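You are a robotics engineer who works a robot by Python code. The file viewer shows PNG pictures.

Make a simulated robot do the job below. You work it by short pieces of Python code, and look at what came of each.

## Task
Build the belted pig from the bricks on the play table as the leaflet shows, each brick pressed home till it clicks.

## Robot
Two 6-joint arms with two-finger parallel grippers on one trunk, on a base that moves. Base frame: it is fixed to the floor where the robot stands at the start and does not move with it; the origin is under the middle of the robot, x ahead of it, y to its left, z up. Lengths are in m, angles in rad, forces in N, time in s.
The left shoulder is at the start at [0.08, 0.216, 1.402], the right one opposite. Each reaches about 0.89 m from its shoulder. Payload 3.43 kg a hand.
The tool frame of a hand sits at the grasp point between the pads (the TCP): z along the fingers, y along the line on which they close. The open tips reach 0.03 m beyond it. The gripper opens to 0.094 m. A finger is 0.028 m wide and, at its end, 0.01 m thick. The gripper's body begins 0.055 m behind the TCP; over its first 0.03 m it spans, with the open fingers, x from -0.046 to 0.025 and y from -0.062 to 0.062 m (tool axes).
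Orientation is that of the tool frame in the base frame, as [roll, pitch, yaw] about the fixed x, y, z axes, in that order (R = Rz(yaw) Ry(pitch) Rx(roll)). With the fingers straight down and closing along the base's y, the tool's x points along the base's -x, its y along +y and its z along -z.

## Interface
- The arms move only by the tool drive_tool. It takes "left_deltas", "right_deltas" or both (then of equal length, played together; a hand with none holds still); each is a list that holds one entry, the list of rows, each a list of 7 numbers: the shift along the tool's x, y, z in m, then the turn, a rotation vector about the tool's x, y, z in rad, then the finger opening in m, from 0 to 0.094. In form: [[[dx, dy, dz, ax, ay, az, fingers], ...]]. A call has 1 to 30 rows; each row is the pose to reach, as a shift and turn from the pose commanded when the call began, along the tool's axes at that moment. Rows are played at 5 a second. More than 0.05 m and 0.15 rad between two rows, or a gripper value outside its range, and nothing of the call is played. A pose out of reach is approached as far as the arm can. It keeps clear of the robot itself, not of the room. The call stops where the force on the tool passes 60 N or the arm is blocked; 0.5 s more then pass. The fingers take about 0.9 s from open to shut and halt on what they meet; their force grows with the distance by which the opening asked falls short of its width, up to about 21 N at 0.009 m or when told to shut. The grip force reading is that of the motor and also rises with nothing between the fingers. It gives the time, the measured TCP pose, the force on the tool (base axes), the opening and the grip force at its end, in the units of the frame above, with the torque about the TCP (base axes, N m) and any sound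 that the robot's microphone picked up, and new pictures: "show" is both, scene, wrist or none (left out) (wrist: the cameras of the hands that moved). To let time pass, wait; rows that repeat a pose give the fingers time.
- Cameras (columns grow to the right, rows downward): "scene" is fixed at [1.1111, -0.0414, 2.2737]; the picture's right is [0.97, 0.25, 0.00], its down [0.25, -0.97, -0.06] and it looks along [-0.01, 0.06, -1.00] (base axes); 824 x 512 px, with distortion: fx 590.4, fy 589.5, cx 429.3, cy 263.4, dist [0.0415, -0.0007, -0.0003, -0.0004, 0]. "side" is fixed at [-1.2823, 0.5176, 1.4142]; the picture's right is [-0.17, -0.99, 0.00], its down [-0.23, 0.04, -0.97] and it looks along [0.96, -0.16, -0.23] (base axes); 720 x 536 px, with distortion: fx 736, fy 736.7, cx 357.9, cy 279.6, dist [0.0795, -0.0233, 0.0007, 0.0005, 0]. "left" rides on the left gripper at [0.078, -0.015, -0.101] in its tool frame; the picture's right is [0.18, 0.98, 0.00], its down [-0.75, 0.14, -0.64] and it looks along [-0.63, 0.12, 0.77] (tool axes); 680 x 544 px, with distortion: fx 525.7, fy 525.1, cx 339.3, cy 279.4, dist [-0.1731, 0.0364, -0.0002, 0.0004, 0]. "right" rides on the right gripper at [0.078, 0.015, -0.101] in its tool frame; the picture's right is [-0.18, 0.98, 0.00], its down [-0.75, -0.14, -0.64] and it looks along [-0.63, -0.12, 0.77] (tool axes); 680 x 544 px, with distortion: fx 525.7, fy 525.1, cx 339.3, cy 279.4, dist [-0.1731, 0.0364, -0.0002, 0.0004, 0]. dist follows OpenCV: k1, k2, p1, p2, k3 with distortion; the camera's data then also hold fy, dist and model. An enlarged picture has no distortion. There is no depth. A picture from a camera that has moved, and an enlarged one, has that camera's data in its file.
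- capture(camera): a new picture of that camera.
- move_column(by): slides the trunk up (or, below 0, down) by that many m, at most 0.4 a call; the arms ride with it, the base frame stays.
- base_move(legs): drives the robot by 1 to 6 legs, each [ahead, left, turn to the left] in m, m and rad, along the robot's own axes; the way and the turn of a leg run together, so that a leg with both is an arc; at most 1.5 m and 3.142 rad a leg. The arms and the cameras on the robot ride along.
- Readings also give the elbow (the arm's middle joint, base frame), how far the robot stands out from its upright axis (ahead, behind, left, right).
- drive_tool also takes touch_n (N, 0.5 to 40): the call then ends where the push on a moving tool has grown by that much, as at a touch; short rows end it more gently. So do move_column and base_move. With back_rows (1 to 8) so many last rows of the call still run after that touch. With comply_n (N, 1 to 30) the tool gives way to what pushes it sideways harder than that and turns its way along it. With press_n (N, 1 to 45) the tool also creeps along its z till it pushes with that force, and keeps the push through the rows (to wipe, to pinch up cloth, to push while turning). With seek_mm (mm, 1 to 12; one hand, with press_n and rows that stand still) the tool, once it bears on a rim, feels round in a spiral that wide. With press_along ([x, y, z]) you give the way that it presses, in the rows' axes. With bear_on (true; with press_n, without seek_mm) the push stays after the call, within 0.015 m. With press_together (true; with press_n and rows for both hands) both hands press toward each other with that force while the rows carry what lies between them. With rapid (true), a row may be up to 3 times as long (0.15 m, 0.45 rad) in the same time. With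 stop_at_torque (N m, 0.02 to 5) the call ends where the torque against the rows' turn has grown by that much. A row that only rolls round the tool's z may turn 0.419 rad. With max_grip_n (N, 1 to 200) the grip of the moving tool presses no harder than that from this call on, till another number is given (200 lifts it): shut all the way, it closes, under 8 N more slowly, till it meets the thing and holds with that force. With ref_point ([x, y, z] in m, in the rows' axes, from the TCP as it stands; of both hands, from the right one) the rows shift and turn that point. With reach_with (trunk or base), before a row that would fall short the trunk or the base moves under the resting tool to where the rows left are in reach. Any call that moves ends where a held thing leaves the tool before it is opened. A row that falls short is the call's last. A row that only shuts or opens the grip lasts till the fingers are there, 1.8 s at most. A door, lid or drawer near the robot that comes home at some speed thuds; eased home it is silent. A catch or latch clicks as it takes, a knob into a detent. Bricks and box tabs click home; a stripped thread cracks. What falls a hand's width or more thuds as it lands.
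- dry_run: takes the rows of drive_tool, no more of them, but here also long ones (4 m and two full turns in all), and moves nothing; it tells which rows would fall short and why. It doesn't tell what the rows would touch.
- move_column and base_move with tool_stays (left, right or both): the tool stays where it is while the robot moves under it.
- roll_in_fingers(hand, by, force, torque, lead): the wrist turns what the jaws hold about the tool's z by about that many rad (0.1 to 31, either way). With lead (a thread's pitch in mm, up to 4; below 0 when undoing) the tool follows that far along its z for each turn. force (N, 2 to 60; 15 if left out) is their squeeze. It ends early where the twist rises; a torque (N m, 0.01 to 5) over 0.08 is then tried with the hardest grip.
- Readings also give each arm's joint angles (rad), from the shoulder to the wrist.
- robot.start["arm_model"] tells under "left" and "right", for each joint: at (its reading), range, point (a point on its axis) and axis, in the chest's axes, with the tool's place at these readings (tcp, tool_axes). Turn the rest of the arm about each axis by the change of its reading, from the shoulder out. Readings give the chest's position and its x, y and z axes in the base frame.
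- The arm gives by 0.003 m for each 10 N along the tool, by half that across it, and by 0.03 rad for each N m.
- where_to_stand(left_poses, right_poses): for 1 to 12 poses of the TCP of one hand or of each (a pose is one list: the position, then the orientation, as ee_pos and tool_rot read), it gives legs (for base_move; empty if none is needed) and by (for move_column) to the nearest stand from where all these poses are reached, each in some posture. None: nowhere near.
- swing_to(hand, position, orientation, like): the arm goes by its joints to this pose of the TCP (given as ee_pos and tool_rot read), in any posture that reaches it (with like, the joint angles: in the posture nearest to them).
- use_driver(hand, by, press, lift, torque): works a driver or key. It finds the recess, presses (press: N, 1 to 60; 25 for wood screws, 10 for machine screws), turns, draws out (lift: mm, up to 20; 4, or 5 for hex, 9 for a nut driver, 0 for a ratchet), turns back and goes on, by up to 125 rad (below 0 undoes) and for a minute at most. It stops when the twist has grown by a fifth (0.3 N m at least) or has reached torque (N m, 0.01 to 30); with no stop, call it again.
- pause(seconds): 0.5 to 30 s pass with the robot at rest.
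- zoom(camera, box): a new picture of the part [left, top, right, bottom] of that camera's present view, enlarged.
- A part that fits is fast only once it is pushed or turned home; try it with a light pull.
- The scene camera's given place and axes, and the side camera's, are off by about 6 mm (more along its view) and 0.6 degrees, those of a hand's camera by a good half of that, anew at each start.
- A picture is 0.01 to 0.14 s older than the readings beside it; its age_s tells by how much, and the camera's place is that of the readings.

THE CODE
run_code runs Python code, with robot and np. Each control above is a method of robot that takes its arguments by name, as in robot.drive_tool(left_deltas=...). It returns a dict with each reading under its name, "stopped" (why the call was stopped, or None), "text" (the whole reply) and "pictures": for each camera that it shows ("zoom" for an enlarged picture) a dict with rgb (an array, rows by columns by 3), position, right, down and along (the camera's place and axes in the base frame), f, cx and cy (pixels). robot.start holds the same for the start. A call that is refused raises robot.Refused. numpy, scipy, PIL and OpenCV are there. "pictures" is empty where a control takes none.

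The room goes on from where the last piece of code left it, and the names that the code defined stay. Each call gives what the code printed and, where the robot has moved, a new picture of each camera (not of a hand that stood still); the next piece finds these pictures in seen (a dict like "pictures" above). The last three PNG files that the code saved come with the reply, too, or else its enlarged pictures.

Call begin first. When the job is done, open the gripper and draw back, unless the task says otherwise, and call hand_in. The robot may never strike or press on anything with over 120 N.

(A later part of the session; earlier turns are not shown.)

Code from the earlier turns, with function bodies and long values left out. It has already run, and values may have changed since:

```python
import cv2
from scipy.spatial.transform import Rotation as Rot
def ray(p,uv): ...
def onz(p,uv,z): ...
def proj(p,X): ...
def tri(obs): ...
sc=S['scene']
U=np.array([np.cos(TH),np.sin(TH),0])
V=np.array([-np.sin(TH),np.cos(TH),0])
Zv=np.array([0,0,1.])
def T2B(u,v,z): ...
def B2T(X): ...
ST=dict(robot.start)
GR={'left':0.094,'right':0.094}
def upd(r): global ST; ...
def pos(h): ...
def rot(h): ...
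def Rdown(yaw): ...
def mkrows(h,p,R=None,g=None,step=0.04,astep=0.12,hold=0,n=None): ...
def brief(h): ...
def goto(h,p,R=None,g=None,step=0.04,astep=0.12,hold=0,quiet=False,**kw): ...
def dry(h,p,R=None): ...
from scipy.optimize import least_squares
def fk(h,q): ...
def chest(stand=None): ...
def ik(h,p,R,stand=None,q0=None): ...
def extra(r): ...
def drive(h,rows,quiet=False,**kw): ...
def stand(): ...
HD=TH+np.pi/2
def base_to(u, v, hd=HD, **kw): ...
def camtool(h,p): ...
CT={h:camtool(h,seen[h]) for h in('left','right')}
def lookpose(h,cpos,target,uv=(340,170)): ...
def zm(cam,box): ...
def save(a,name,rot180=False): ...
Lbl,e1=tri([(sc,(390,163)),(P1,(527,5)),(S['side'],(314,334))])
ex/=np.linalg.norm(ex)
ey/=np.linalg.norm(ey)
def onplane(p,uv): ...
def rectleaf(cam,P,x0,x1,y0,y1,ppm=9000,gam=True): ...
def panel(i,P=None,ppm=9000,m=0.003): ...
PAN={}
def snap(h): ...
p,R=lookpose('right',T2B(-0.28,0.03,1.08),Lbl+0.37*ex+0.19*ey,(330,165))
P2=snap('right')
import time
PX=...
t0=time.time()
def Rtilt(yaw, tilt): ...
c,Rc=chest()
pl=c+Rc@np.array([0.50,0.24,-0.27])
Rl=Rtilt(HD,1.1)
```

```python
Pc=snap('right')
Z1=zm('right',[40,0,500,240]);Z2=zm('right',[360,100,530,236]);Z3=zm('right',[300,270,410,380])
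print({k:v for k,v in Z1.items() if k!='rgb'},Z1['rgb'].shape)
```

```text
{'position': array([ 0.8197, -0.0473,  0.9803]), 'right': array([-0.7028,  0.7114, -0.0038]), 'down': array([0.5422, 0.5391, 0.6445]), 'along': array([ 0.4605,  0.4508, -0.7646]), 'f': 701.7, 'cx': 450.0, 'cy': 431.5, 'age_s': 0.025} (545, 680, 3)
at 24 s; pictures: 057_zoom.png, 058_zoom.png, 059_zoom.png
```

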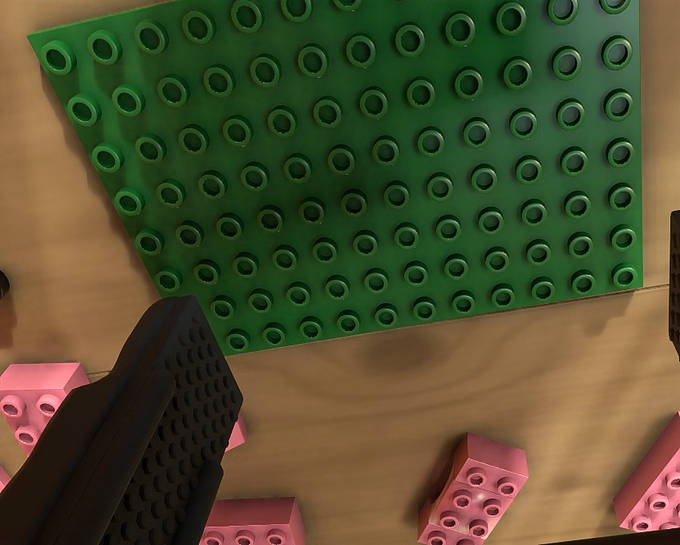

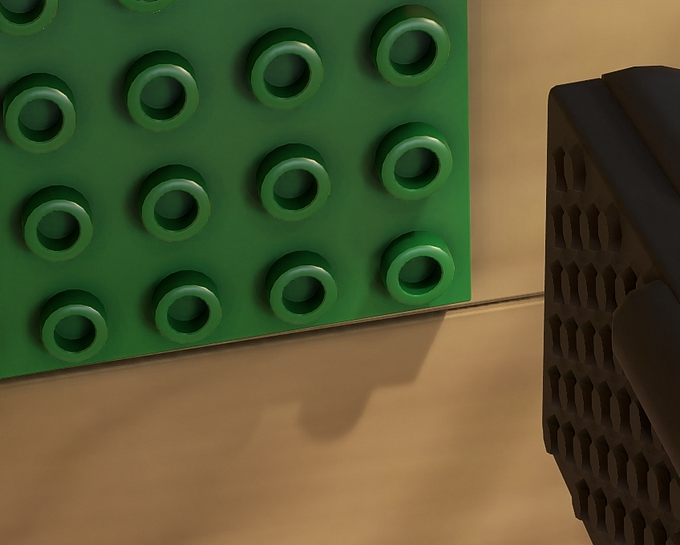

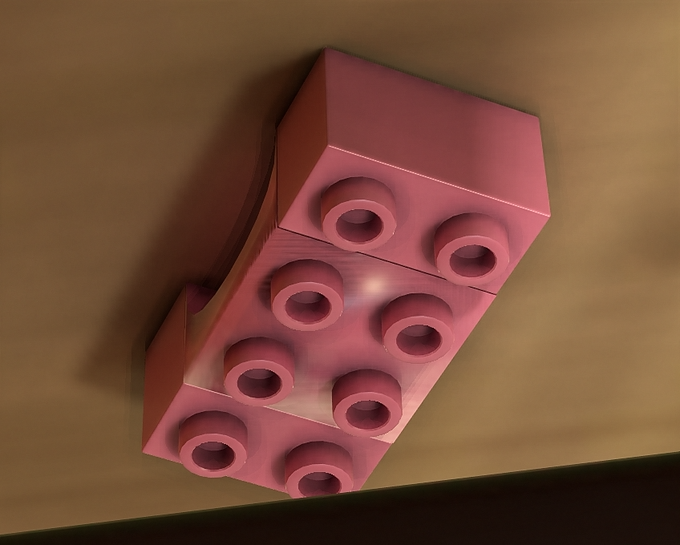

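```python
from scipy import ndimage as ndi
PIT=0.016;BH=0.0192;PH=0.0064
GEO=dict(ro=0.0047,ri=0.0029,sh=0.0045,cl=0.0001)
def H(R=None,t=None):
    M=np.eye(4)
    if R is not None:M[:3,:3]=R
    if t is not None:M[:3,3]=t
    return M
inv=np.linalg.inv
def Rz(a): return Rot.from_euler('z',a).as_matrix()
def camH(p):
    R=np.stack([p['right'],p['down'],p['along']],1);u,_,vt=np.linalg.svd(R);return H(u@vt,p['position'])
def ap(M,X): return np.asarray(X)@M[:3,:3].T+M[:3,3]
# part: origin bottom centre, x along nx. kind: b(rick), s(lope; high row at +x), r(ound)
def part(nx,ny,h,kind='b',geo=None,nseg=20,ds=0.002):
    g=geo or GEO;P=[];Tn=[];N1=[];N2=[];K=[]
    def line(a,b,n1,n2):
        a=np.array(a,float);b=np.array(b,float);L=np.linalg.norm(b-a);n=max(2,int(L/ds))
        for i in range(n):
            P.append(a+(b-a)*(i+0.5)/n);Tn.append((b-a)/L);N1.append(n1);N2.append(n2);K.append(0)
    def circ(c,r,k,bottom=False):
        for i in range(nseg):
            a=2*np.pi*(i+0.5)/nseg;d=np.array([np.cos(a),np.sin(a),0])
            P.append(np.array(c)+r*d);Tn.append([-d[1],d[0],0]);N1.append(d if bottom else [0,0,1]);N2.append(d if bottom else [0,0,1]);K.append(k)
    a=nx*PIT/2-g['cl'];b=ny*PIT/2-g['cl'];boxes=[];studs=[]
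    X,Y,Z=np.eye(3)
    if kind=='b':
        for s in(-1,1):
            line([-a,s*b,h],[a,s*b,h],Z,s*Y);line([s*a,-b,h],[s*a,b,h],Z,s*X)
            line([-a,s*b,0],[a,s*b,0],s*Y,s*Y);line([s*a,-b,0],[s*a,b,0],s*X,s*X)
            for t in(-1,1): line([s*a,t*b,0],[s*a,t*b,h],s*X,t*Y)
        studs=[((i-(nx-1)/2)*PIT,(j-(ny-1)/2)*PIT) for i in range(nx) for j in range(ny)]
        boxes=[([-a,-b,0],[a,b,h])]
    elif kind=='s':
        lip=g.get('lip',0.0055);ns=np.array([-(h-lip),0,a]);ns/=np.linalg.norm(ns)
        for s in(-1,1):
            line([0,s*b,h],[a,s*b,h],Z,s*Y);line([-a,s*b,lip],[0,s*b,h],ns,s*Y);line([-a,s*b,0],[a,s*b,0],s*Y,s*Y)
            line([a,s*b,0],[a,s*b,h],X,s*Y);line([-a,s*b,0],[-a,s*b,lip],-X,s*Y);line([s*a,-b,0],[s*a,b,0],s*X,s*X)
        line([a,-b,h],[a,b,h],Z,X);line([0,-b,h],[0,b,h],Z,ns);line([-a,-b,lip],[-a,b,lip],ns,-X)
        studs=[(PIT/2,(j-(ny-1)/2)*PIT) for j in range(ny)]
        boxes=[([0,-b,0],[a,b,h]),([-a/2,-b,0],[0,b,(h+lip)/2]),([-a,-b,0],[0,b,lip])]
    elif kind=='r':
        circ([0,0,h],g.get('rr',a),4);circ([0,0,0],g.get('rr',a),4,True);studs=[(0,0)];boxes=[([-a*.75,-a*.75,0],[a*.75,a*.75,h])]
    for x,y in studs:
        circ([x,y,h+g['sh']],g['ri'],1);circ([x,y,h+g['sh']],g['ro'],2);circ([x,y,h],g['ro'],3,True)
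    return dict(P=np.array(P),T=np.array(Tn,float),N1=np.array(N1,float),N2=np.array(N2,float),K=np.array(K),boxes=[(np.eye(4),np.array(l),np.array(u)) for l,u in boxes],size=(nx,ny,h,kind))
def xf(m,M):
    R=M[:3,:3];return dict(P=ap(M,m['P']),T=m['T']@R.T,N1=m['N1']@R.T,N2=m['N2']@R.T,K=m['K'],boxes=[(M@B,l,u) for B,l,u in m['boxes']])
def merge(ms):
    d={k:np.concatenate([m[k] for m in ms]) for k in('P','T','N1','N2','K')};d['boxes']=sum([m['boxes'] for m in ms],[]);return d
def occl(X,c,boxes,sh=0.0003):
    o=np.zeros(len(X),bool)
    for B,l,u in boxes:
        Bi=inv(B);x=ap(Bi,X);cc=ap(Bi,c[None])[0];d=cc-x;d[np.abs(d)<1e-12]=1e-12
        t1=(l+sh-x)/d;t2=(u-sh-x)/d;tn=np.minimum(t1,t2).max(1);tf=np.maximum(t1,t2).min(1)
        o|=(tn<tf)&(tf>0)&(tn<1)
    return o
def prep(z,sig=1.0):
    key=('L',sig)
    if key not in z: z[key]=cv2.GaussianBlur(np.log(z['rgb'].astype(np.float32)+12),(0,0),sig)
    return z[key]
def pin(z,Xc): return np.stack([Xc[:,0]/Xc[:,2]*z['f']+z['cx'],Xc[:,1]/Xc[:,2]*z['f']+z['cy']],1)
def visible(m,M,occ=()):
    # M: object in camera frame; occ: boxes in camera frame
    c=inv(M)[:3,3];d=c-m['P'];d/=np.linalg.norm(d,axis=1,keepdims=True)
    v=((d*m['N1']).sum(1)>0.08)|((d*m['N2']).sum(1)>0.08)
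    v[v]&=~occl(m['P'][v],c,m['boxes']+[(inv(M)@B,l,u) for B,l,u in occ])
    return v
def samp(L,uv):
    sh=uv.shape[:-1];uv=uv.reshape(-1,2).astype(np.float32);n=len(uv);pad=(-n)%1000
    uv=np.vstack([uv,np.zeros((pad,2),np.float32)]).reshape(-1,1000,2)
    return cv2.remap(L,uv[...,0],uv[...,1],cv2.INTER_LINEAR,borderMode=cv2.BORDER_REPLICATE).reshape(-1,3)[:n].reshape(*sh,3)
def geom(z,m,M,v):
    Xc=ap(M,m['P'][v]);uv=pin(z,Xc);t=pin(z,Xc+1e-4*m['T'][v]@M[:3,:3].T)-uv;t/=np.linalg.norm(t,axis=1,keepdims=True)+1e-12
    n=np.stack([-t[:,1],t[:,0]],1);h,w=z['rgb'].shape[:2]
    ok=(uv[:,0]>4)&(uv[:,0]<w-5)&(uv[:,1]>4)&(uv[:,1]<h-5)&(Xc[:,2]>0.02)
    return Xc,uv,t,n,ok
def match(z,m,M,v,rng,sig=1.0):
    Xc,uv,t,n,ok=geom(z,m,M,v);idx=np.where(v)[0][ok];Xc,uv,t,n=Xc[ok],uv[ok],t[ok],n[ok]
    if len(idx)==0:return None
    ppm=z['f']/Xc[:,2];Lp=np.maximum(2.0,rng*ppm);s=np.linspace(-1,1,25)
    q=uv[:,None]+(s[None]*Lp[:,None])[...,None]*n[:,None];L=prep(z,sig)
    g=0
    for k in(-1,0,1): g=g+samp(L,q+0.8*n[:,None]+k*t[:,None])-samp(L,q-0.8*n[:,None]+k*t[:,None])
    g/=3;a=np.linalg.norm(g,axis=2)
    K=m['K'][idx]
    # normal n of ccw circles seen from above points outward: inner circle must be darker inside
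    a=np.where((K==1)[:,None]&(g.sum(2)<0),0,a)
    pk=np.zeros_like(a,bool);pk[:,1:-1]=(a[:,1:-1]>=a[:,:-2])&(a[:,1:-1]>a[:,2:])
    sc_=np.where(pk,a*np.exp(-0.5*(s/0.7)**2),0);j=np.clip(sc_.argmax(1),1,23);i=np.arange(len(j))
    a0,a1,a2=a[i,j-1],a[i,j],a[i,j+1];dj=np.clip(0.5*(a0-a2)/(a0-2*a1+a2-1e-9),-.5,.5)
    off=(s[j]+dj*(s[1]-s[0]))*Lp;w=np.clip(a1/0.12,0,1)*(sc_[i,j]>0.015)
    return dict(idx=idx,q=uv+off[:,None]*n,n=n,w=w,ppm=ppm,off=off/ppm)
def perturb(M,x,c0):
    D=H(Rot.from_rotvec(x[3:]).as_matrix(),x[:3]);return M@H(None,c0)@D@H(None,-c0)
def fit(zs,m,M,dof=(0,1,2,3,4,5),occ=(),rngs=(0.001,0.0007,0.0005,0.0003,0.0003),prior=None,kw=(2,1,1,0.4,1.5)):
    dof=list(dof);M0=M.copy();c0=m['P'][visible(m,M,occ)].mean(0);x=np.zeros(6);kw=np.array(kw)
    for rng in rngs:
        Mc=perturb(M0,x,c0);v=visible(m,Mc,occ);ms=[(z,match(z,m,Mc,v,rng,1.5 if rng>0.0008 else 1.0)) for z in zs];ms=[(z,a) for z,a in ms if a]
        w0=np.concatenate([a['w']*kw[m['K'][a['idx']]] for z,a in ms])
        def res(x):
            Mx=perturb(M0,x,c0);return np.concatenate([((pin(z,ap(Mx,m['P'][a['idx']]))-a['q'])*a['n']).sum(1)/a['ppm'] for z,a in ms])
        for it in range(4):
            r=res(x);J=np.stack([(res(x+1e-6*np.eye(6)[k])-r)/1e-6 for k in dof],1)
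            w=w0/(1+(r/(rng*0.35))**2);A=J.T@(J*w[:,None]);b=J.T@(w*r)
            if prior is not None:
                pw=(0.0003/np.array(prior)[dof])**2;A=A+np.diag(pw);b=b+pw*x[dof]
            x[dof]-=np.linalg.solve(A+1e-12*np.eye(len(dof)),b)
    r=res(x);inl=(np.abs(r)<0.00015)&(w0>0)
    return perturb(M0,x,c0),dict(n=len(r),inl=round(float(inl.mean()),2),rms=round(float(np.sqrt((r[inl]**2).mean())*1e3),3),r=r,w=w0,K=np.concatenate([m['K'][a['idx']] for z,a in ms]))
def score(zs,m,M,v,sig):
    tot=0;N=0
    for z in zs:
        Xc,uv,t,n,ok=geom(z,m,M,v)
        if ok.sum()==0:continue
        uv,n,t=uv[ok],n[ok],t[ok];L=prep(z,sig);K=m['K'][v][ok]
        g=samp(L,uv+sig*n)-samp(L,uv-sig*n);gt=samp(L,uv+sig*t)-samp(L,uv-sig*t)
        a=np.linalg.norm(g,axis=1);a=np.where((K==1)&(g.sum(1)<0),0,a)
        tot+=(np.tanh(np.maximum(a-np.linalg.norm(gt,axis=1),0)/0.25)*np.where(K==0,2,1)).sum();N+=len(a)
    return tot/max(N,1)
def coarse(zs,m,M,rx=0.004,ry=None,ra=0,st=0.001,sa=0.04,occ=(),rz=0,nmax=700):
    ry=rx if ry is None else ry
    v=visible(m,M,occ)&(m['K']!=3);inn=np.zeros(len(v),bool)
    for z in zs: inn[np.where(v)[0][geom(z,m,M,v)[4]]]=True
    v&=inn;ii=np.where(v)[0]
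    if len(ii)>nmax: v[np.random.RandomState(0).permutation(ii)[nmax:]]=False
    c0=m['P'][v].mean(0);sig=float(np.clip(round(0.35*st*zs[0]['f']/ap(M,c0[None])[0,2]*2)/2,1,4));best=(-1,None)
    g=lambda r,s:np.arange(-round(r/s),round(r/s)+1)*s
    for a in g(ra,sa):
      for dz in g(rz,st):
        for dx in g(rx,st):
            for dy in g(ry,st):
                x=np.array([dx,dy,dz,0,0,a]);s=score(zs,m,perturb(M,x,c0),v,sig)
                if s>best[0]:best=(s,x)
    return perturb(M,best[1],c0),best
def draw(z,items,occ=(),sc=1):
    im=np.clip((z['rgb']/255.)**0.7*255,0,255).astype(np.uint8).copy()
    if sc!=1: im=cv2.resize(im,None,fx=sc,fy=sc,interpolation=cv2.INTER_CUBIC)
    for (m,M),col in zip(items,[(255,255,0),(0,255,255),(255,0,255),(255,128,0)]*5):
        v=visible(m,M,occ);Xc,uv,t,n,ok=geom(z,m,M,v)
        for q in uv[ok]: 
            x,y=int(round((q[0]+.5)*sc-.5)),int(round((q[1]+.5)*sc-.5));im[y:y+1+(sc>1),x:x+1+(sc>1)]=col;im[y,x-1:x+2]=col
    return im
def info(i): return {k:i[k] for k in('n','inl','rms')}
def show(M):
    e=Rot.from_matrix(np.stack([U,V,Zv])@M[:3,:3]).as_euler('xyz');return f"T{np.round(B2T(M[:3,3])*1e3,2)} rpy{np.round(np.degrees(e),2)}"
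PL=part(12,8,PH)
cs=onz(Z1,[(27,35),(642,287)],0.718);print(B2T(cs),np.linalg.norm(cs[0]-cs[1]),np.hypot(.192,.128))
d=cs[0]-cs[1];yaw=np.arctan2(d[1],d[0])+np.arctan2(.128,.192)
Mp=H(Rz(yaw),cs.mean(0)-[0,0,PH]);print(show(Mp))
t0=time.time()
M,b=coarse([Z1],PL,inv(camH(Z1))@Mp,0.002,ra=0.02,sa=0.01,rz=0.004,st=0.001);print(b,time.time()-t0)
M,i=fit([Z1,Z2],PL,M,rngs=(0.0015,0.001,0.001,0.0007,0.0005,0.0003,0.0003));print(info(i),show(camH(Z1)@M),time.time()-t0)
save(draw(Z1,[(PL,M)]),'a.png');save(draw(Z2,[(PL,M)]),'b.png')
```

```text
[[-0.2542  0.036   0.718 ]
 [-0.4545  0.1663  0.718 ]] 0.23898426647368398 0.23075528162969533
T[-354.32  101.16  711.6 ] rpy[0.   0.   0.64]
(np.float64(0.42650074354655787), array([ 0.   , -0.001,  0.004,  0.   ,  0.   ,  0.01 ])) 0.9161696434020996
{'n': 5141, 'inl': 0.27, 'rms': 0.085} T[-355.26   98.87  718.05] rpy[ 0.5  -1.33  0.39] 1.3866496086120605
at 24 s; pictures: a.png, b.png
```

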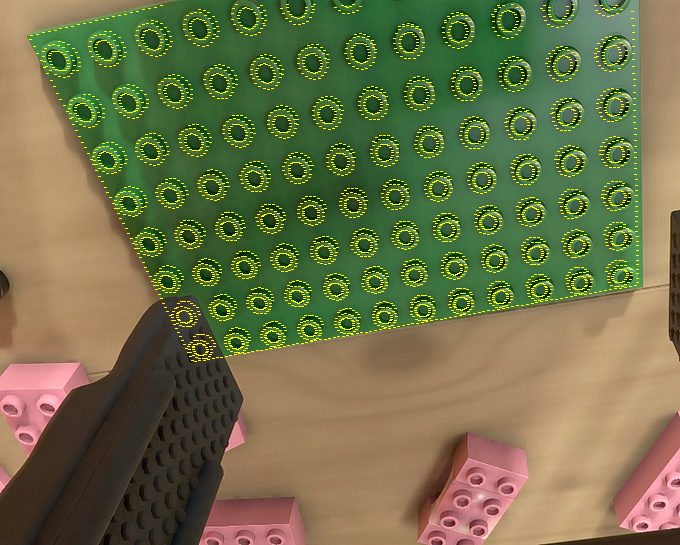

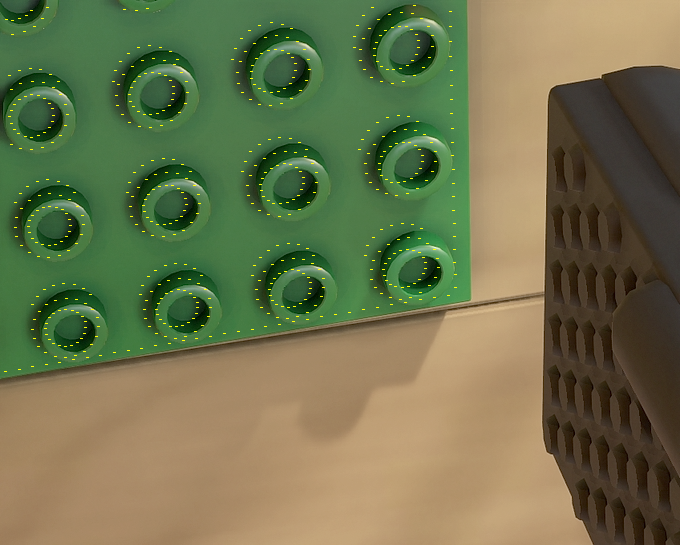

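```python
def pnp(z,obj,img):
    K=np.array([[z['f'],0,z['cx']],[0,z['f'],z['cy']],[0,0,1]])
    ok,rv,tv=cv2.solvePnP(np.array(obj,float),np.array(img,float),K,None,flags=cv2.SOLVEPNP_SQPNP)
    return H(Rot.from_rotvec(rv.ravel()).as_matrix(),tv.ravel())
sp=lambda i,j:[(i-5.5)*PIT,(j-3.5)*PIT,PH+GEO['sh']]
M=pnp(Z1,[sp(11,0),sp(0,7),sp(10,7),sp(0,2),sp(7,0),sp(11,5)],[(58,58),(624,274),(237,341),(618,52),(245,14),(168,280)])
print(show(camH(Z1)@M))
M,i=fit([Z1,Z2],PL,M);print(info(i),show(camH(Z1)@M))
for k in range(4):
    r=i['r'][(i['K']==k)&(i['w']>0.3)]*1e3;print(k,len(r),np.median(r),np.histogram(r,bins=np.arange(-.35,.36,.1))[0])
save(draw(Z1,[(PL,M)]),'a.png');save(draw(Z2,[(PL,M)],sc=2),'b.png')
```

```text
T[-356.53   97.3   720.53] rpy[-0.3  -0.46  0.63]
{'n': 5143, 'inl': 0.6, 'rms': 0.082} T[-356.49   97.65  721.86] rpy[-0.35 -0.25  0.51]
0 283 -0.026672498647851036 [15 25 64 82 31 10  4]
1 1976 -0.08885695602061877 [138 347 726 579 118   5   2]
2 1983 0.13988127875983408 [ 18  46  92 329 521 370 221]
3 794 0.10380690895352412 [  2  11  39 154 348 203  30]
at 24 s; pictures: a.png, b.png
```

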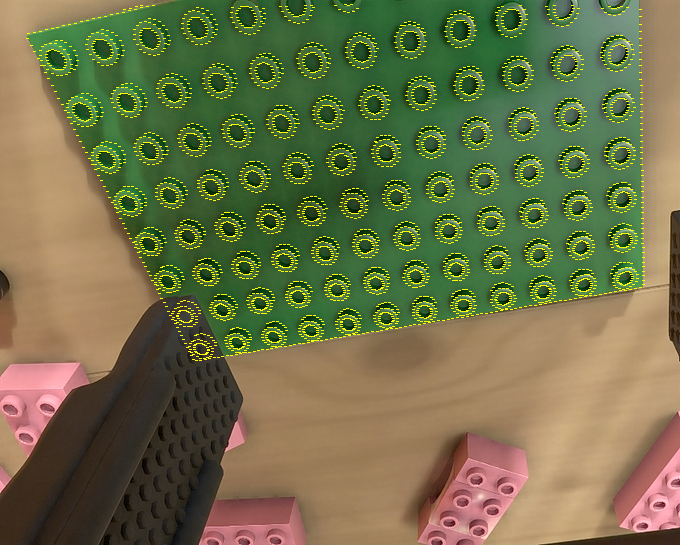

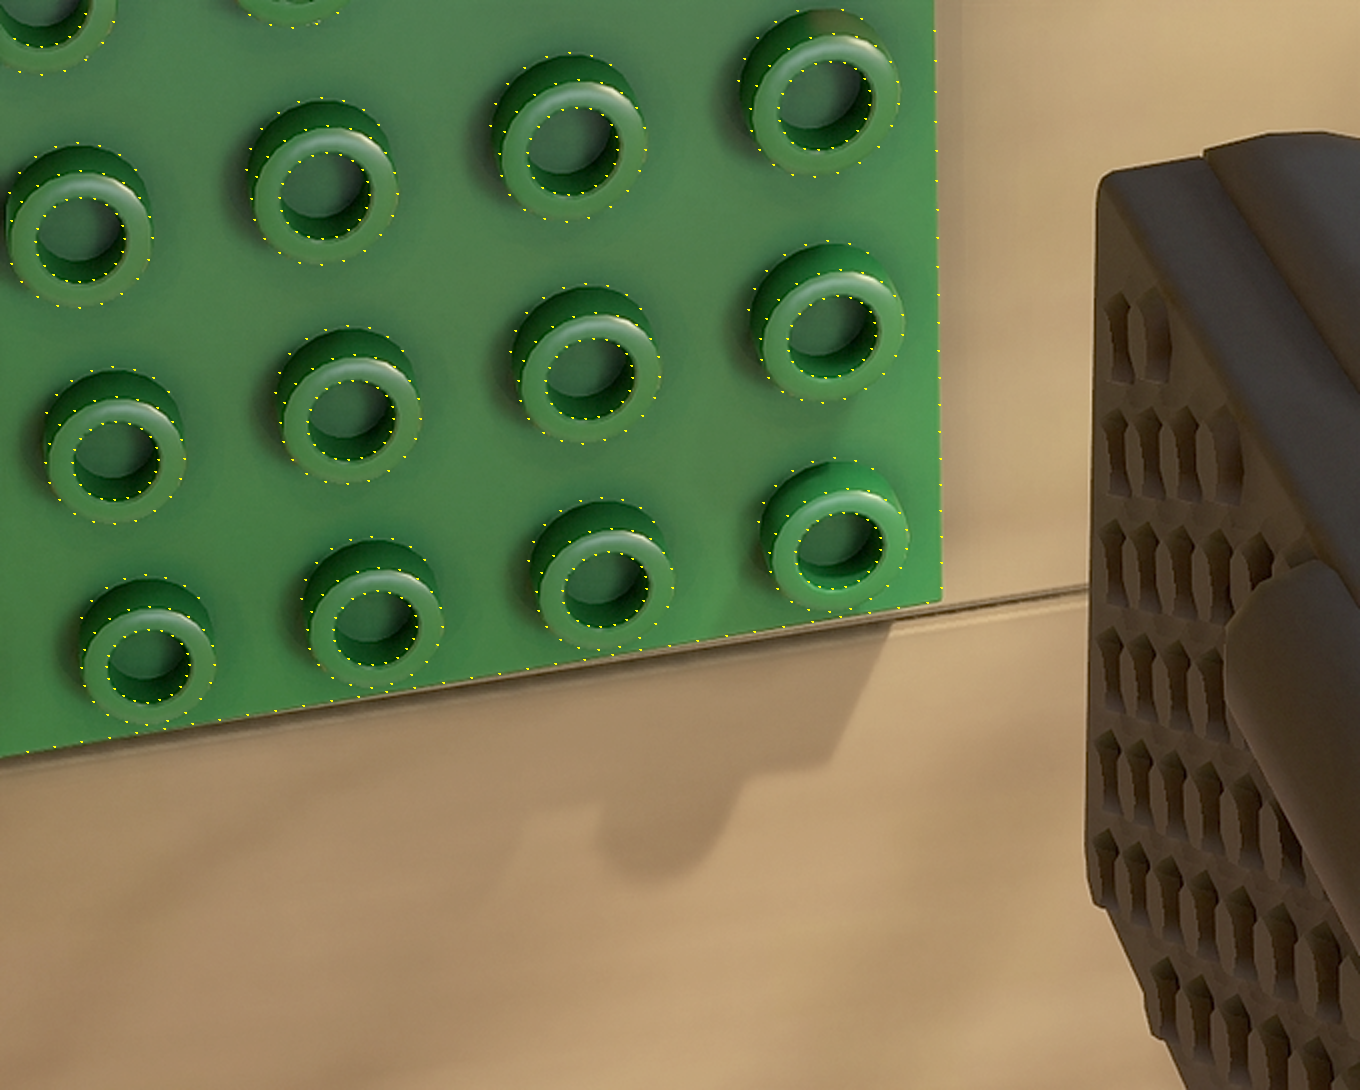

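```python
GEO.update(ri=0.00297,ro=0.00458)
PL=part(12,8,PH,nseg=12,ds=0.003)
Mp=camH(Z1)@M
def nominal(h):
    s=1 if h=='right' else -1
    R=CT[h][1];u,_,vt=np.linalg.svd(R);return H(u@vt,[0.078,0.015*s,-0.101])
XN={h:nominal(h) for h in('left','right')};XC={h:XN[h].copy() for h in XN}
def toolH(h): return H(rot(h),pos(h))
def handocc(h,gap=None):
    gap=ST[h+'_finger_gap'] if gap is None else gap;B=inv(XC[h]);g=gap/2;a=np.array
    return [(B,a([-.015,g-.001,-.06]),a([.015,g+.012,.031])),(B,a([-.015,-g-.012,-.06]),a([.015,-g+.001,.031])),
            (B,a([-.016,g-.001,-.06]),a([.016,g+.018,.012])),(B,a([-.016,-g-.018,-.06]),a([.016,-g+.001,.012])),(B,a([-.046,-.07,-.09]),a([.026,.07,-.053]))]
def rawcam(h,M=None):
    # intrinsics of raw camera, camera-frame projection
    return dict(position=np.zeros(3),right=np.array([1.,0,0]),down=np.array([0,1.,0]),along=np.array([0,0,1.]),f=525.7,fy=525.1,cx=339.3,cy=279.4,dist=np.array([-0.1731,0.0364,-0.0002,0.0004,0]))
def boxfor(h,m,M,mar=12,occ=()):
    v=visible(m,M,occ);Xc=ap(M,m['P'][v]);Xc=Xc[(Xc[:,2]>0.02)];Xc=Xc[np.hypot(Xc[:,0],Xc[:,1])/Xc[:,2]<1.1]
    uv=proj(rawcam(h),Xc);uv=uv[(uv[:,0]>0)&(uv[:,0]<680)&(uv[:,1]>0)&(uv[:,1]<400)]
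    b=[max(0,uv[:,0].min()-mar),max(0,uv[:,1].min()-mar),min(680,uv[:,0].max()+mar),min(544,uv[:,1].max()+mar)]
    return b
def tiles(h,b,wmax=340):
    nx=int(np.ceil((b[2]-b[0])/wmax));ny=int(np.ceil((b[3]-b[1])/(wmax*0.8)));xs=np.linspace(b[0],b[2],nx+1);ys=np.linspace(b[1],b[3],ny+1)
    return [zm(h,[xs[i],ys[j],xs[i+1],ys[j+1]]) for i in range(nx) for j in range(ny)]
def measure_plate(h,m=None,Mb=None,wmax=400,r=0.005):
    m=PL if m is None else m;Mb=Mp if Mb is None else Mb
    occ=handocc(h);M=inv(toolH(h)@XC[h])@Mb
    zs=tiles(h,boxfor(h,m,M,20,occ),wmax)
    M=inv(camH(zs[0])@inv(XN[h])@XC[h])@Mb
    M,b=coarse(zs,m,M,r,st=0.001,occ=occ,rz=0.002)
    M,i=fit(zs,m,M,occ=occ,rngs=(0.0015,0.001,0.001,0.0007,0.0005,0.0003,0.0003))
    return M,i,zs
CAL=[]
def calpt(h,p,R):
    q,e,_=ik(h,p,R)
    if e>1e-4: print('skip',q,e);return
    goto(h,p,R,quiet=True,hold=2)
    M,i,zs=measure_plate(h)
    CAL.append(dict(h=h,M=M,T=toolH(h),C=camH(zs[0]),i=info(i),q=ST[h+'_joint angles'],ch=ST['chest position']))
    print(info(i),show(camH(zs[0])@M),'|',show(toolH(h)@XN[h]@M))
    return zs
pc=B2T(Mp[:3,3])
for du,dv,z,yaw,tilt in [(0,0.03,0.86,0,0),(0,0.03,0.82,0,0),(0.01,0.03,0.82,0,0),(0.0,0.0,0.84,0.7,0),(-0.02,0.0,0.84,1.5,0),(0,0.0,0.84,-0.7,0),(0.02,0,0.84,-1.5,0)]:
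    zs=calpt('right',T2B(pc[0]+du,pc[1]+dv,z),Rtilt(HD+yaw,tilt))
```

```text
right T[-0.3531  0.1261  0.8595] rpy[-3.14, 0.001, -2.182] F[1.1, 0.2, 0.2] M[-0.05, 0.01, 0.01] gap 0.0938 gf 0.0 t=25.4 | stop: None | left_mean force: [-0.29, -0.3, 0.41] / right_mean force: [0.5, -0.07, -0.51]
{'n': 1808, 'inl': 0.91, 'rms': 0.054} T[-358.66   99.27  722.07] rpy[-0.35 -0.07  0.76] | T[-358.9    98.93  721.86] rpy[-0.34  0.    0.81]
right T[-0.3577  0.1286  0.8195] rpy[-3.14, 0.001, -2.182] F[-0.4, -0.5, 0.4] M[0.0, 0.01, 0.01] gap 0.0938 gf 0.1 t=26.1 | stop: None | left_mean force: [-0.26, -0.02, 0.38] / right_mean force: [-0.21, 0.09, -0.9]
{'n': 1819, 'inl': 0.92, 'rms': 0.052} T[-358.81   98.65  721.84] rpy[-0.38 -0.06  0.62] | T[-360.15   98.91  721.58] rpy[-0.3   0.04  0.81]
right T[-0.3467  0.1284  0.8193] rpy[3.137, -0.008, -2.183] F[-0.1, 0.0, -0.3] M[0.0, -0.02, 0.0] gap 0.0938 gf 0.1 t=26.8 | stop: None | left_mean force: [-0.18, -0.24, -0.22] / right_mean force: [-0.03, -0.37, -0.17]
{'n': 1809, 'inl': 0.91, 'rms': 0.053} T[-357.81   99.76  721.7 ] rpy[-0.24 -0.17  0.74] | T[-359.21   98.52  721.89] rpy[-0.47  0.02  0.75]
right T[-0.36    0.0988  0.8402] rpy[-3.14, 0.002, -1.484] F[0.5, -0.2, 0.0] M[-0.06, 0.0, 0.02] gap 0.0938 gf 0.1 t=28.6 | stop: None | left_mean force: [-0.32, -0.08, -0.11] / right_mean force: [-0.41, -0.14, -0.27]
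{'n': 2953, 'inl': 0.8, 'rms': 0.063} T[-356.77  100.81  722.59] rpy[-0.17 -0.21  0.64] | T[-357.75  100.37  721.17] rpy[-0.28 -0.05  0.79]
right T[-0.3763  0.0967  0.8393] rpy[-3.141, -0.004, -0.688] F[-0.2, 0.5, -0.3] M[0.01, -0.03, -0.01] gap 0.0938 gf 0.1 t=30.7 | stop: None | left_mean force: [-0.11, -0.13, -0.02] / right_mean force: [-0.1, -0.11, -0.12]
{'n': 1959, 'inl': 0.2, 'rms': 0.078} T[-354.69  104.04  718.85] rpy[0.26 1.92 0.63] | T[-356.27  102.96  718.11] rpy[0.03 1.68 0.66]
right T[-0.3555  0.0981  0.842 ] rpy[3.14, 0.004, -2.883] F[0.6, 0.5, -0.2] M[-0.04, 0.01, 0.01] gap 0.0938 gf 0.0 t=34.9 | stop: None | left_mean force: [-0.04, -0.18, 0.31] / right_mean force: [-0.15, 0.15, -0.19]
{'n': 3085, 'inl': 0.85, 'rms': 0.061} T[-361.86   98.38  721.12] rpy[-0.25  0.09  0.72] | T[-363.51   99.56  722.3 ] rpy[-0.25  0.12  0.77]
right T[-0.3344  0.0984  0.8382] rpy[-3.141, -0.008, 2.6] F[-0.9, -0.1, 0.0] M[0.0, -0.01, -0.01] gap 0.0938 gf 0.0 t=36.8 | stop: None | left_mean force: [-0.14, -0.25, 0.34] / right_mean force: [0.49, -0.04, 0.18]
{'n': 1730, 'inl': 0.92, 'rms': 0.06} T[-364.19  101.9   722.2 ] rpy[-0.11  0.13  0.8 ] | T[-364.7   102.61  721.84] rpy[0.04 0.2  0.75]
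at 37 s; pictures: scene, right, side, 075_zoom.png, 076_zoom.png, 078_zoom.png
```

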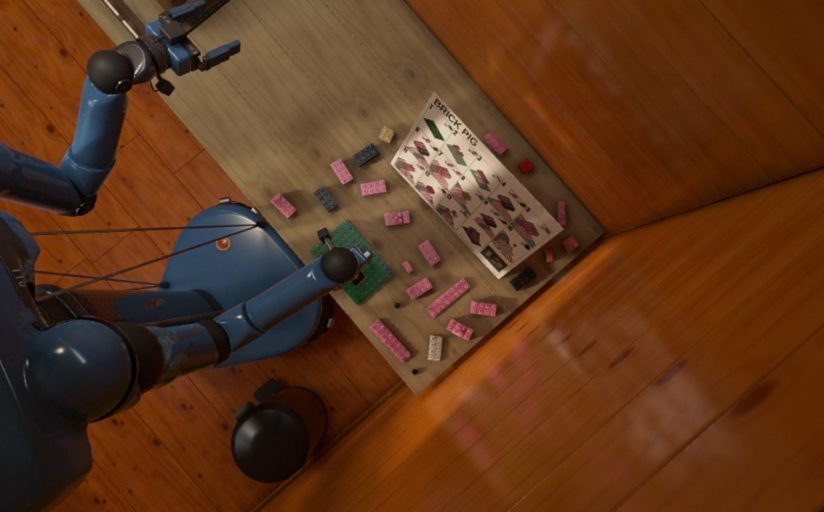

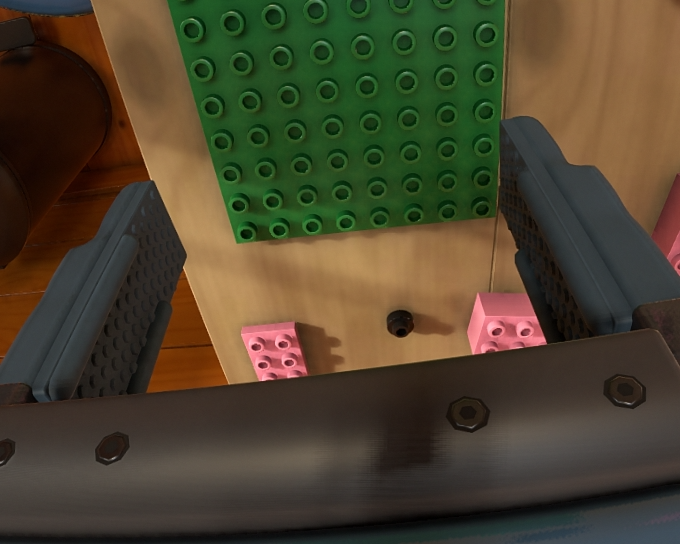

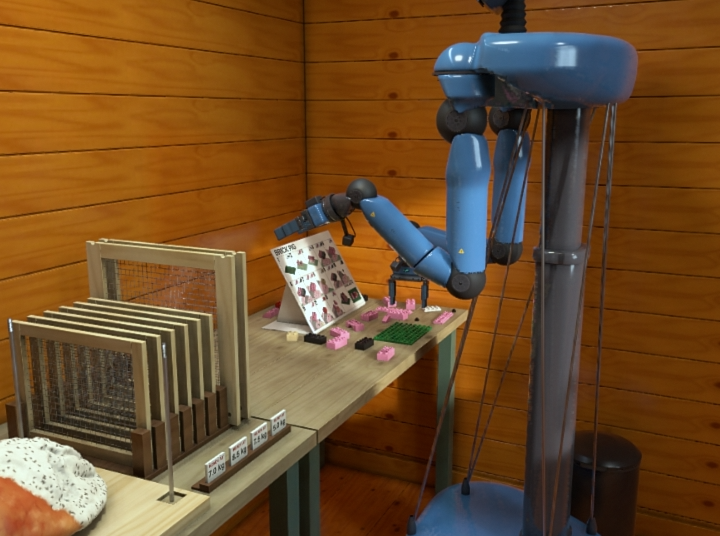

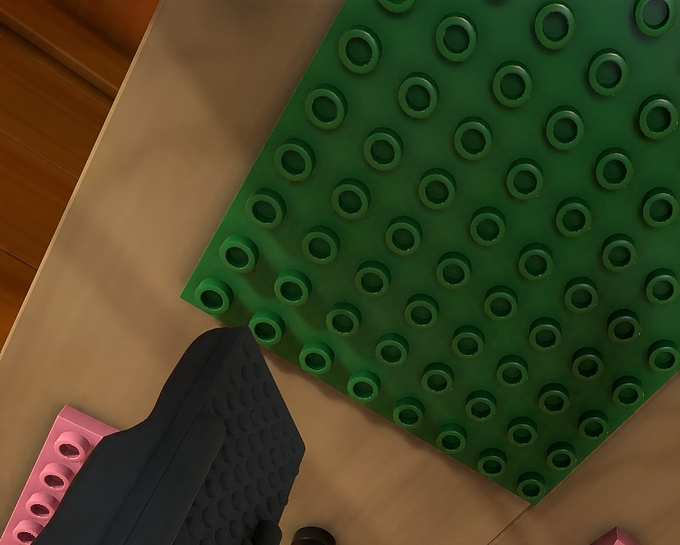

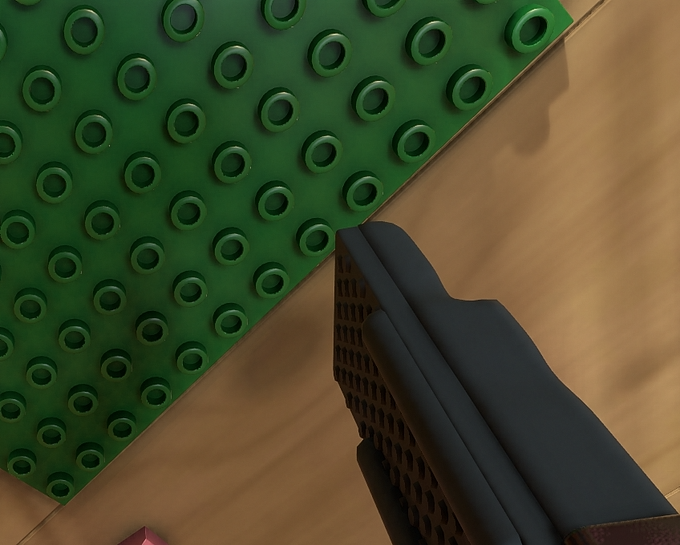

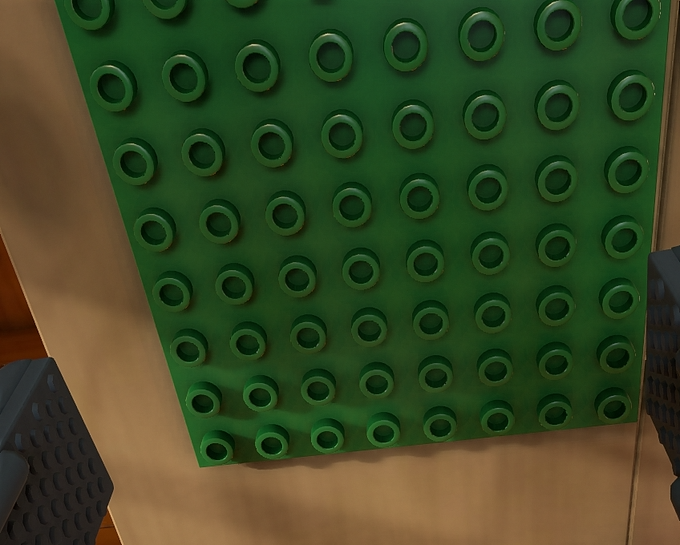

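```python
def extra(r):
    out=[]
    for l in r['text'].split('\n'):
        k=l.split(':')[0]
        if k in ('clock','trunk travel left (down, up)','robot x, y, heading','stands out','chest position','chest axes') : continue
        if any(k==h+s for h in('left','right') for s in('_ee_pos','_tool_rot','_wrist_force','_moment','_finger_gap','_grasp_force','_joint angles','_elbow','_mean force')): continue
        if 'joints allow a turn' in l: continue
        out.append(l)
    return ' / '.join(out)
def blank(): save(np.zeros((8,8,3)),'z.png')
def D6(x): return H(Rot.from_rotvec(x[3:6]).as_matrix(),x[:3])
def L6(M): return np.r_[M[:3,3],Rot.from_matrix(M[:3,:3]).as_rotvec()]
def handeye(h):
    global Mp
    C=[c for c in CAL if c['h']==h and c['i']['inl']>0.6];P0=H(Rz(np.arctan2(Mp[1,0],Mp[0,0])),Mp[:3,3])
    def f(x):
        X=XN[h]@D6(x[:6]);P=P0@D6(np.r_[x[6:9],0,0,x[9]]);r=[]
        for c in C:
            Tv=P@inv(c['M'])@inv(X)
            for Tm in(c['T'],c['C']@inv(XN[h])): r.append(L6(inv(Tv)@Tm)/np.array([7e-4]*3+[.002]*3))
        return np.r_[np.concatenate(r),x[:3]/0.004,x[3:6]/0.007]
    s=least_squares(f,np.zeros(10),x_scale=1e-3);cov=inv(s.jac.T@s.jac)
    XC[h]=XN[h]@D6(s.x[:6]);Mp=P0@D6(np.r_[s.x[6:9],0,0,s.x[9]])
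    print('x',s.x*1e3,'\nsd',np.sqrt(np.diag(cov))*1e3,'\nres sd',s.fun[:-6].reshape(-1,6).std(0));print(XC[h],show(Mp))
handeye('right')
pc=B2T(Mp[:3,3])
def Rt2(yaw,tilt,roll): return Rtilt(yaw,tilt)@Rot.from_rotvec([roll,0,0]).as_matrix()
for du,dv,z,yaw,tilt,roll in [(0.0,0,0.83,-1.5,0.5,0),(0.03,0,0.83,-1.5,-0.3,0),(0.03,0,0.83,-2.3,0,0),(0,0,0.83,-0.8,0.5,0),(0,0.0,0.83,0,0.6,0),(0,0.02,0.83,0,0.1,0.5),(0,0.02,0.83,0,0.1,-0.5),(0,0,0.83,0.8,0.4,0),(-0.02,0,0.83,1.5,0,0),(0,0,0.83,1.5,0.3,0),(-0.02,0,0.83,2.2,0,0),(0,0.03,0.83,0,0,0)]:
    zs=calpt('right',T2B(pc[0]+du,pc[1]+dv,z),Rt2(HD+yaw,tilt,roll))
handeye('right');blank()
```

```text
x [ 1.7633  2.0907  2.3608 -4.7979 -0.3491  2.7188 -3.8359  5.8538 -0.1966  1.8014] 
sd [0.496  2.5619 3.0706 0.5755 4.104  4.8751 0.3266 0.3275 3.9906 6.364 ] 
res sd [0.5021 0.9535 0.5873 0.6989 0.7341 0.5048]
[[-0.1851 -0.7502 -0.6348  0.0746]
 [ 0.9827 -0.1437 -0.1167  0.0162]
 [-0.0037 -0.6455  0.7638 -0.1005]
 [ 0.      0.      0.      1.    ]] T[-360.38  103.47  721.66] rpy[0.   0.   0.61]
{'n': 1547, 'inl': 0.86, 'rms': 0.056} T[-366.01  101.53  719.  ] rpy[0.06 0.23 0.69] | T[-365.39  101.98  719.56] rpy[-0.04  0.24  0.75]
{'n': 3196, 'inl': 0.89, 'rms': 0.067} T[-363.14  100.3   723.02] rpy[-0.14  0.1   0.76] | T[-364.31  101.33  723.28] rpy[-0.06  0.16  0.71]
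{'n': 2624, 'inl': 0.94, 'rms': 0.061} T[-365.13  103.4   722.28] rpy[0.1  0.26 0.72] | T[-365.76  106.89  722.51] rpy[0.14 0.21 0.85]
{'n': 1425, 'inl': 0.88, 'rms': 0.052} T[-363.29   98.23  719.36] rpy[-0.15  0.1   0.7 ] | T[-363.32   99.46  718.67] rpy[-0.06  0.21  0.91]
{'n': 1262, 'inl': 0.85, 'rms': 0.053} T[-357.88   98.66  720.02] rpy[-0.24 -0.09  0.67] | T[-360.04   99.09  718.33] rpy[-0.16  0.04  0.87]
{'n': 1456, 'inl': 0.94, 'rms': 0.05} T[-360.55   99.21  723.25] rpy[-0.27 -0.11  0.61] | T[-360.15   98.46  721.71] rpy[-0.18 -0.06  0.72]
{'n': 2563, 'inl': 0.84, 'rms': 0.062} T[-357.97   98.14  720.74] rpy[-0.22 -0.08  0.81] | T[-358.25   98.22  720.43] rpy[-0.26  0.16  0.97]
{'n': 1713, 'inl': 0.89, 'rms': 0.059} T[-355.18  101.67  720.35] rpy[-0.2  -0.14  0.68] | T[-355.57  100.78  720.27] rpy[-0.27 -0.12  0.81]
{'n': 2694, 'inl': 0.8, 'rms': 0.064} T[-356.15  106.01  720.7 ] rpy[ 0.07 -0.23  0.72] | T[-357.17  104.84  721.86] rpy[-0.09 -0.17  0.71]
{'n': 2315, 'inl': 0.89, 'rms': 0.06} T[-356.15  103.91  720.99] rpy[-0.07 -0.11  0.65] | T[-355.6   105.08  720.15] rpy[-0.06 -0.21  0.79]
{'n': 2687, 'inl': 0.75, 'rms': 0.063} T[-357.22  107.8   722.61] rpy[ 0.36 -0.15  0.73] | T[-356.83  108.06  721.52] rpy[ 0.18 -0.28  0.83]
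{'n': 1707, 'inl': 0.94, 'rms': 0.053} T[-358.35   98.91  721.33] rpy[-0.29 -0.15  0.69] | T[-360.05   99.59  721.85] rpy[-0.25  0.02  0.7 ]
x [ 2.0471  0.7445  4.202  -4.1522  2.0557 -0.3063 -0.275   0.12   -2.285   3.9216] 
sd [0.1628 0.318  0.3046 0.3341 0.8828 0.8328 0.1338 0.1343 0.4176 1.1678] 
res sd [0.8336 0.9978 0.7345 0.7799 0.6553 0.5121]
[[-0.1813 -0.7511 -0.6348  0.0744]
 [ 0.9834 -0.1408 -0.1142  0.0164]
 [-0.0036 -0.645   0.7642 -0.0983]
 [ 0.      0.      0.      1.    ]] T[-360.65  103.59  719.38] rpy[0.   0.   0.84]
at 64 s; pictures: scene, right, side, z.png
```

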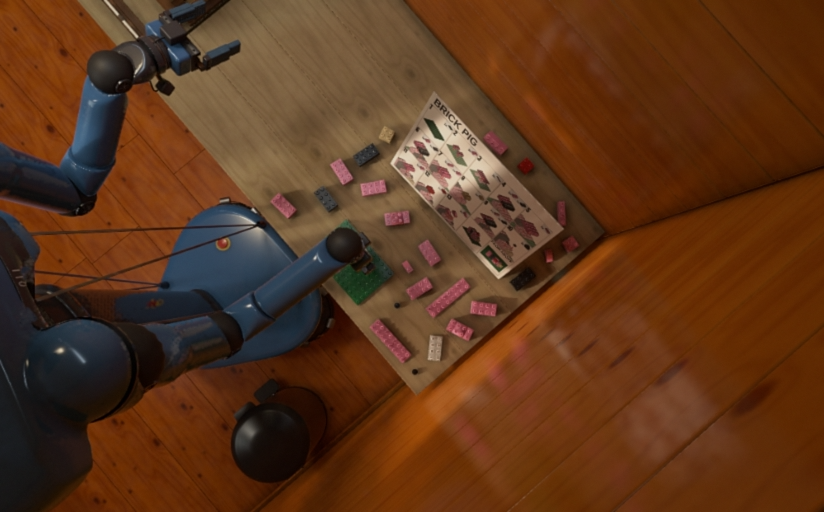

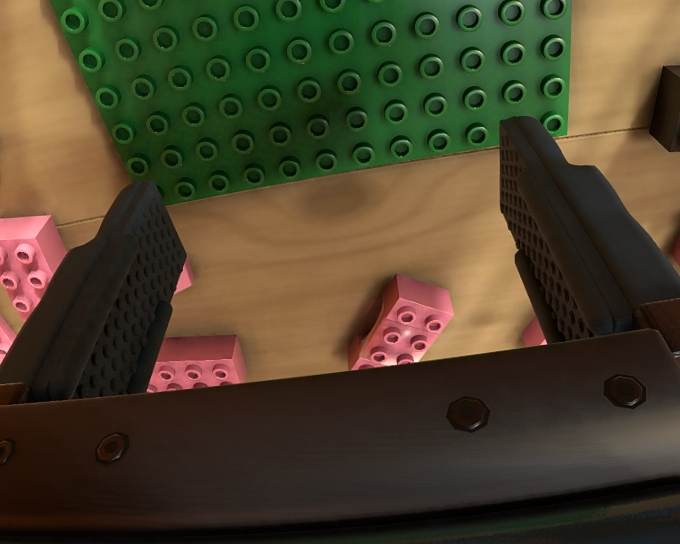

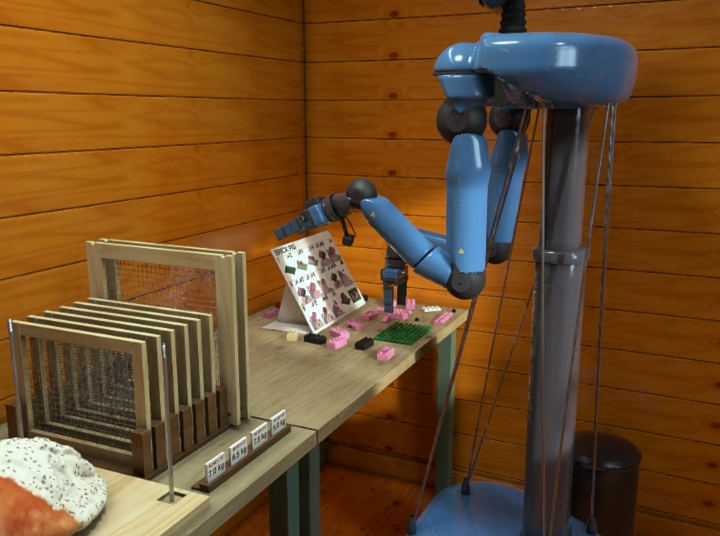

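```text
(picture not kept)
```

```python
def rel(h,d=(0,0,0),w=(0,0,0),g=None,n=1,hold=0,quiet=False,**kw):
    g=GR[h] if g is None else g
    rows=[[float(x)*(i+1)/n for x in list(d)+list(w)]+[float(g)] for i in range(n)];rows+=[rows[-1]]*hold
    return drive(h,rows,quiet=quiet,**kw)
def grip(h,g,hold=1,**kw): return rel(h,g=g,hold=hold,**kw)
grip('right',0.032)
zt=zm('right',[230,110,450,290])
def drawpts(z,Xc,im=None,col=(255,255,0)):
    if im is None: im=np.clip((z['rgb']/255.)**0.5*255,0,255).astype(np.uint8).copy()
    for q in pin(z,Xc):
        x,y=int(round(q[0])),int(round(q[1]))
        if 0<=x<im.shape[1] and 0<=y<im.shape[0]: im[y,x]=col
    return im
def boxpts(l,u,n=40):
    out=[]
    for k in range(3):
        o=[a for a in range(3) if a!=k]
        for s in(0,1):
            for t in(0,1):
                X=np.zeros((n,3));X[:,k]=np.linspace(l[k],u[k],n);X[:,o[0]]=(l,u)[s][o[0]];X[:,o[1]]=(l,u)[t][o[1]];out.append(X)
    return np.vstack(out)
g=ST['right_finger_gap']/2
X=np.vstack([boxpts([-.014,g,0.01],[.014,g+.01,.03]),boxpts([-.014,-g-.01,0.01],[.014,-g,.03])])
save(cv2.resize(drawpts(zt,ap(inv(XC['right']),X)),None,fx=1.5,fy=1.5),'a.png')
b=zm('side',[375,255,425,320]);save(b['rgb'],'b.png')
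```

```text
right T[-0.3601  0.1323  0.8304] rpy[3.137, 0.001, -2.186] F[0.0, -0.3, -0.7] M[-0.02, -0.03, 0.03] gap 0.0321 gf 0.0 t=65.3 | stop: None |
at 65 s; pictures: scene, right, side, a.png, b.png
```

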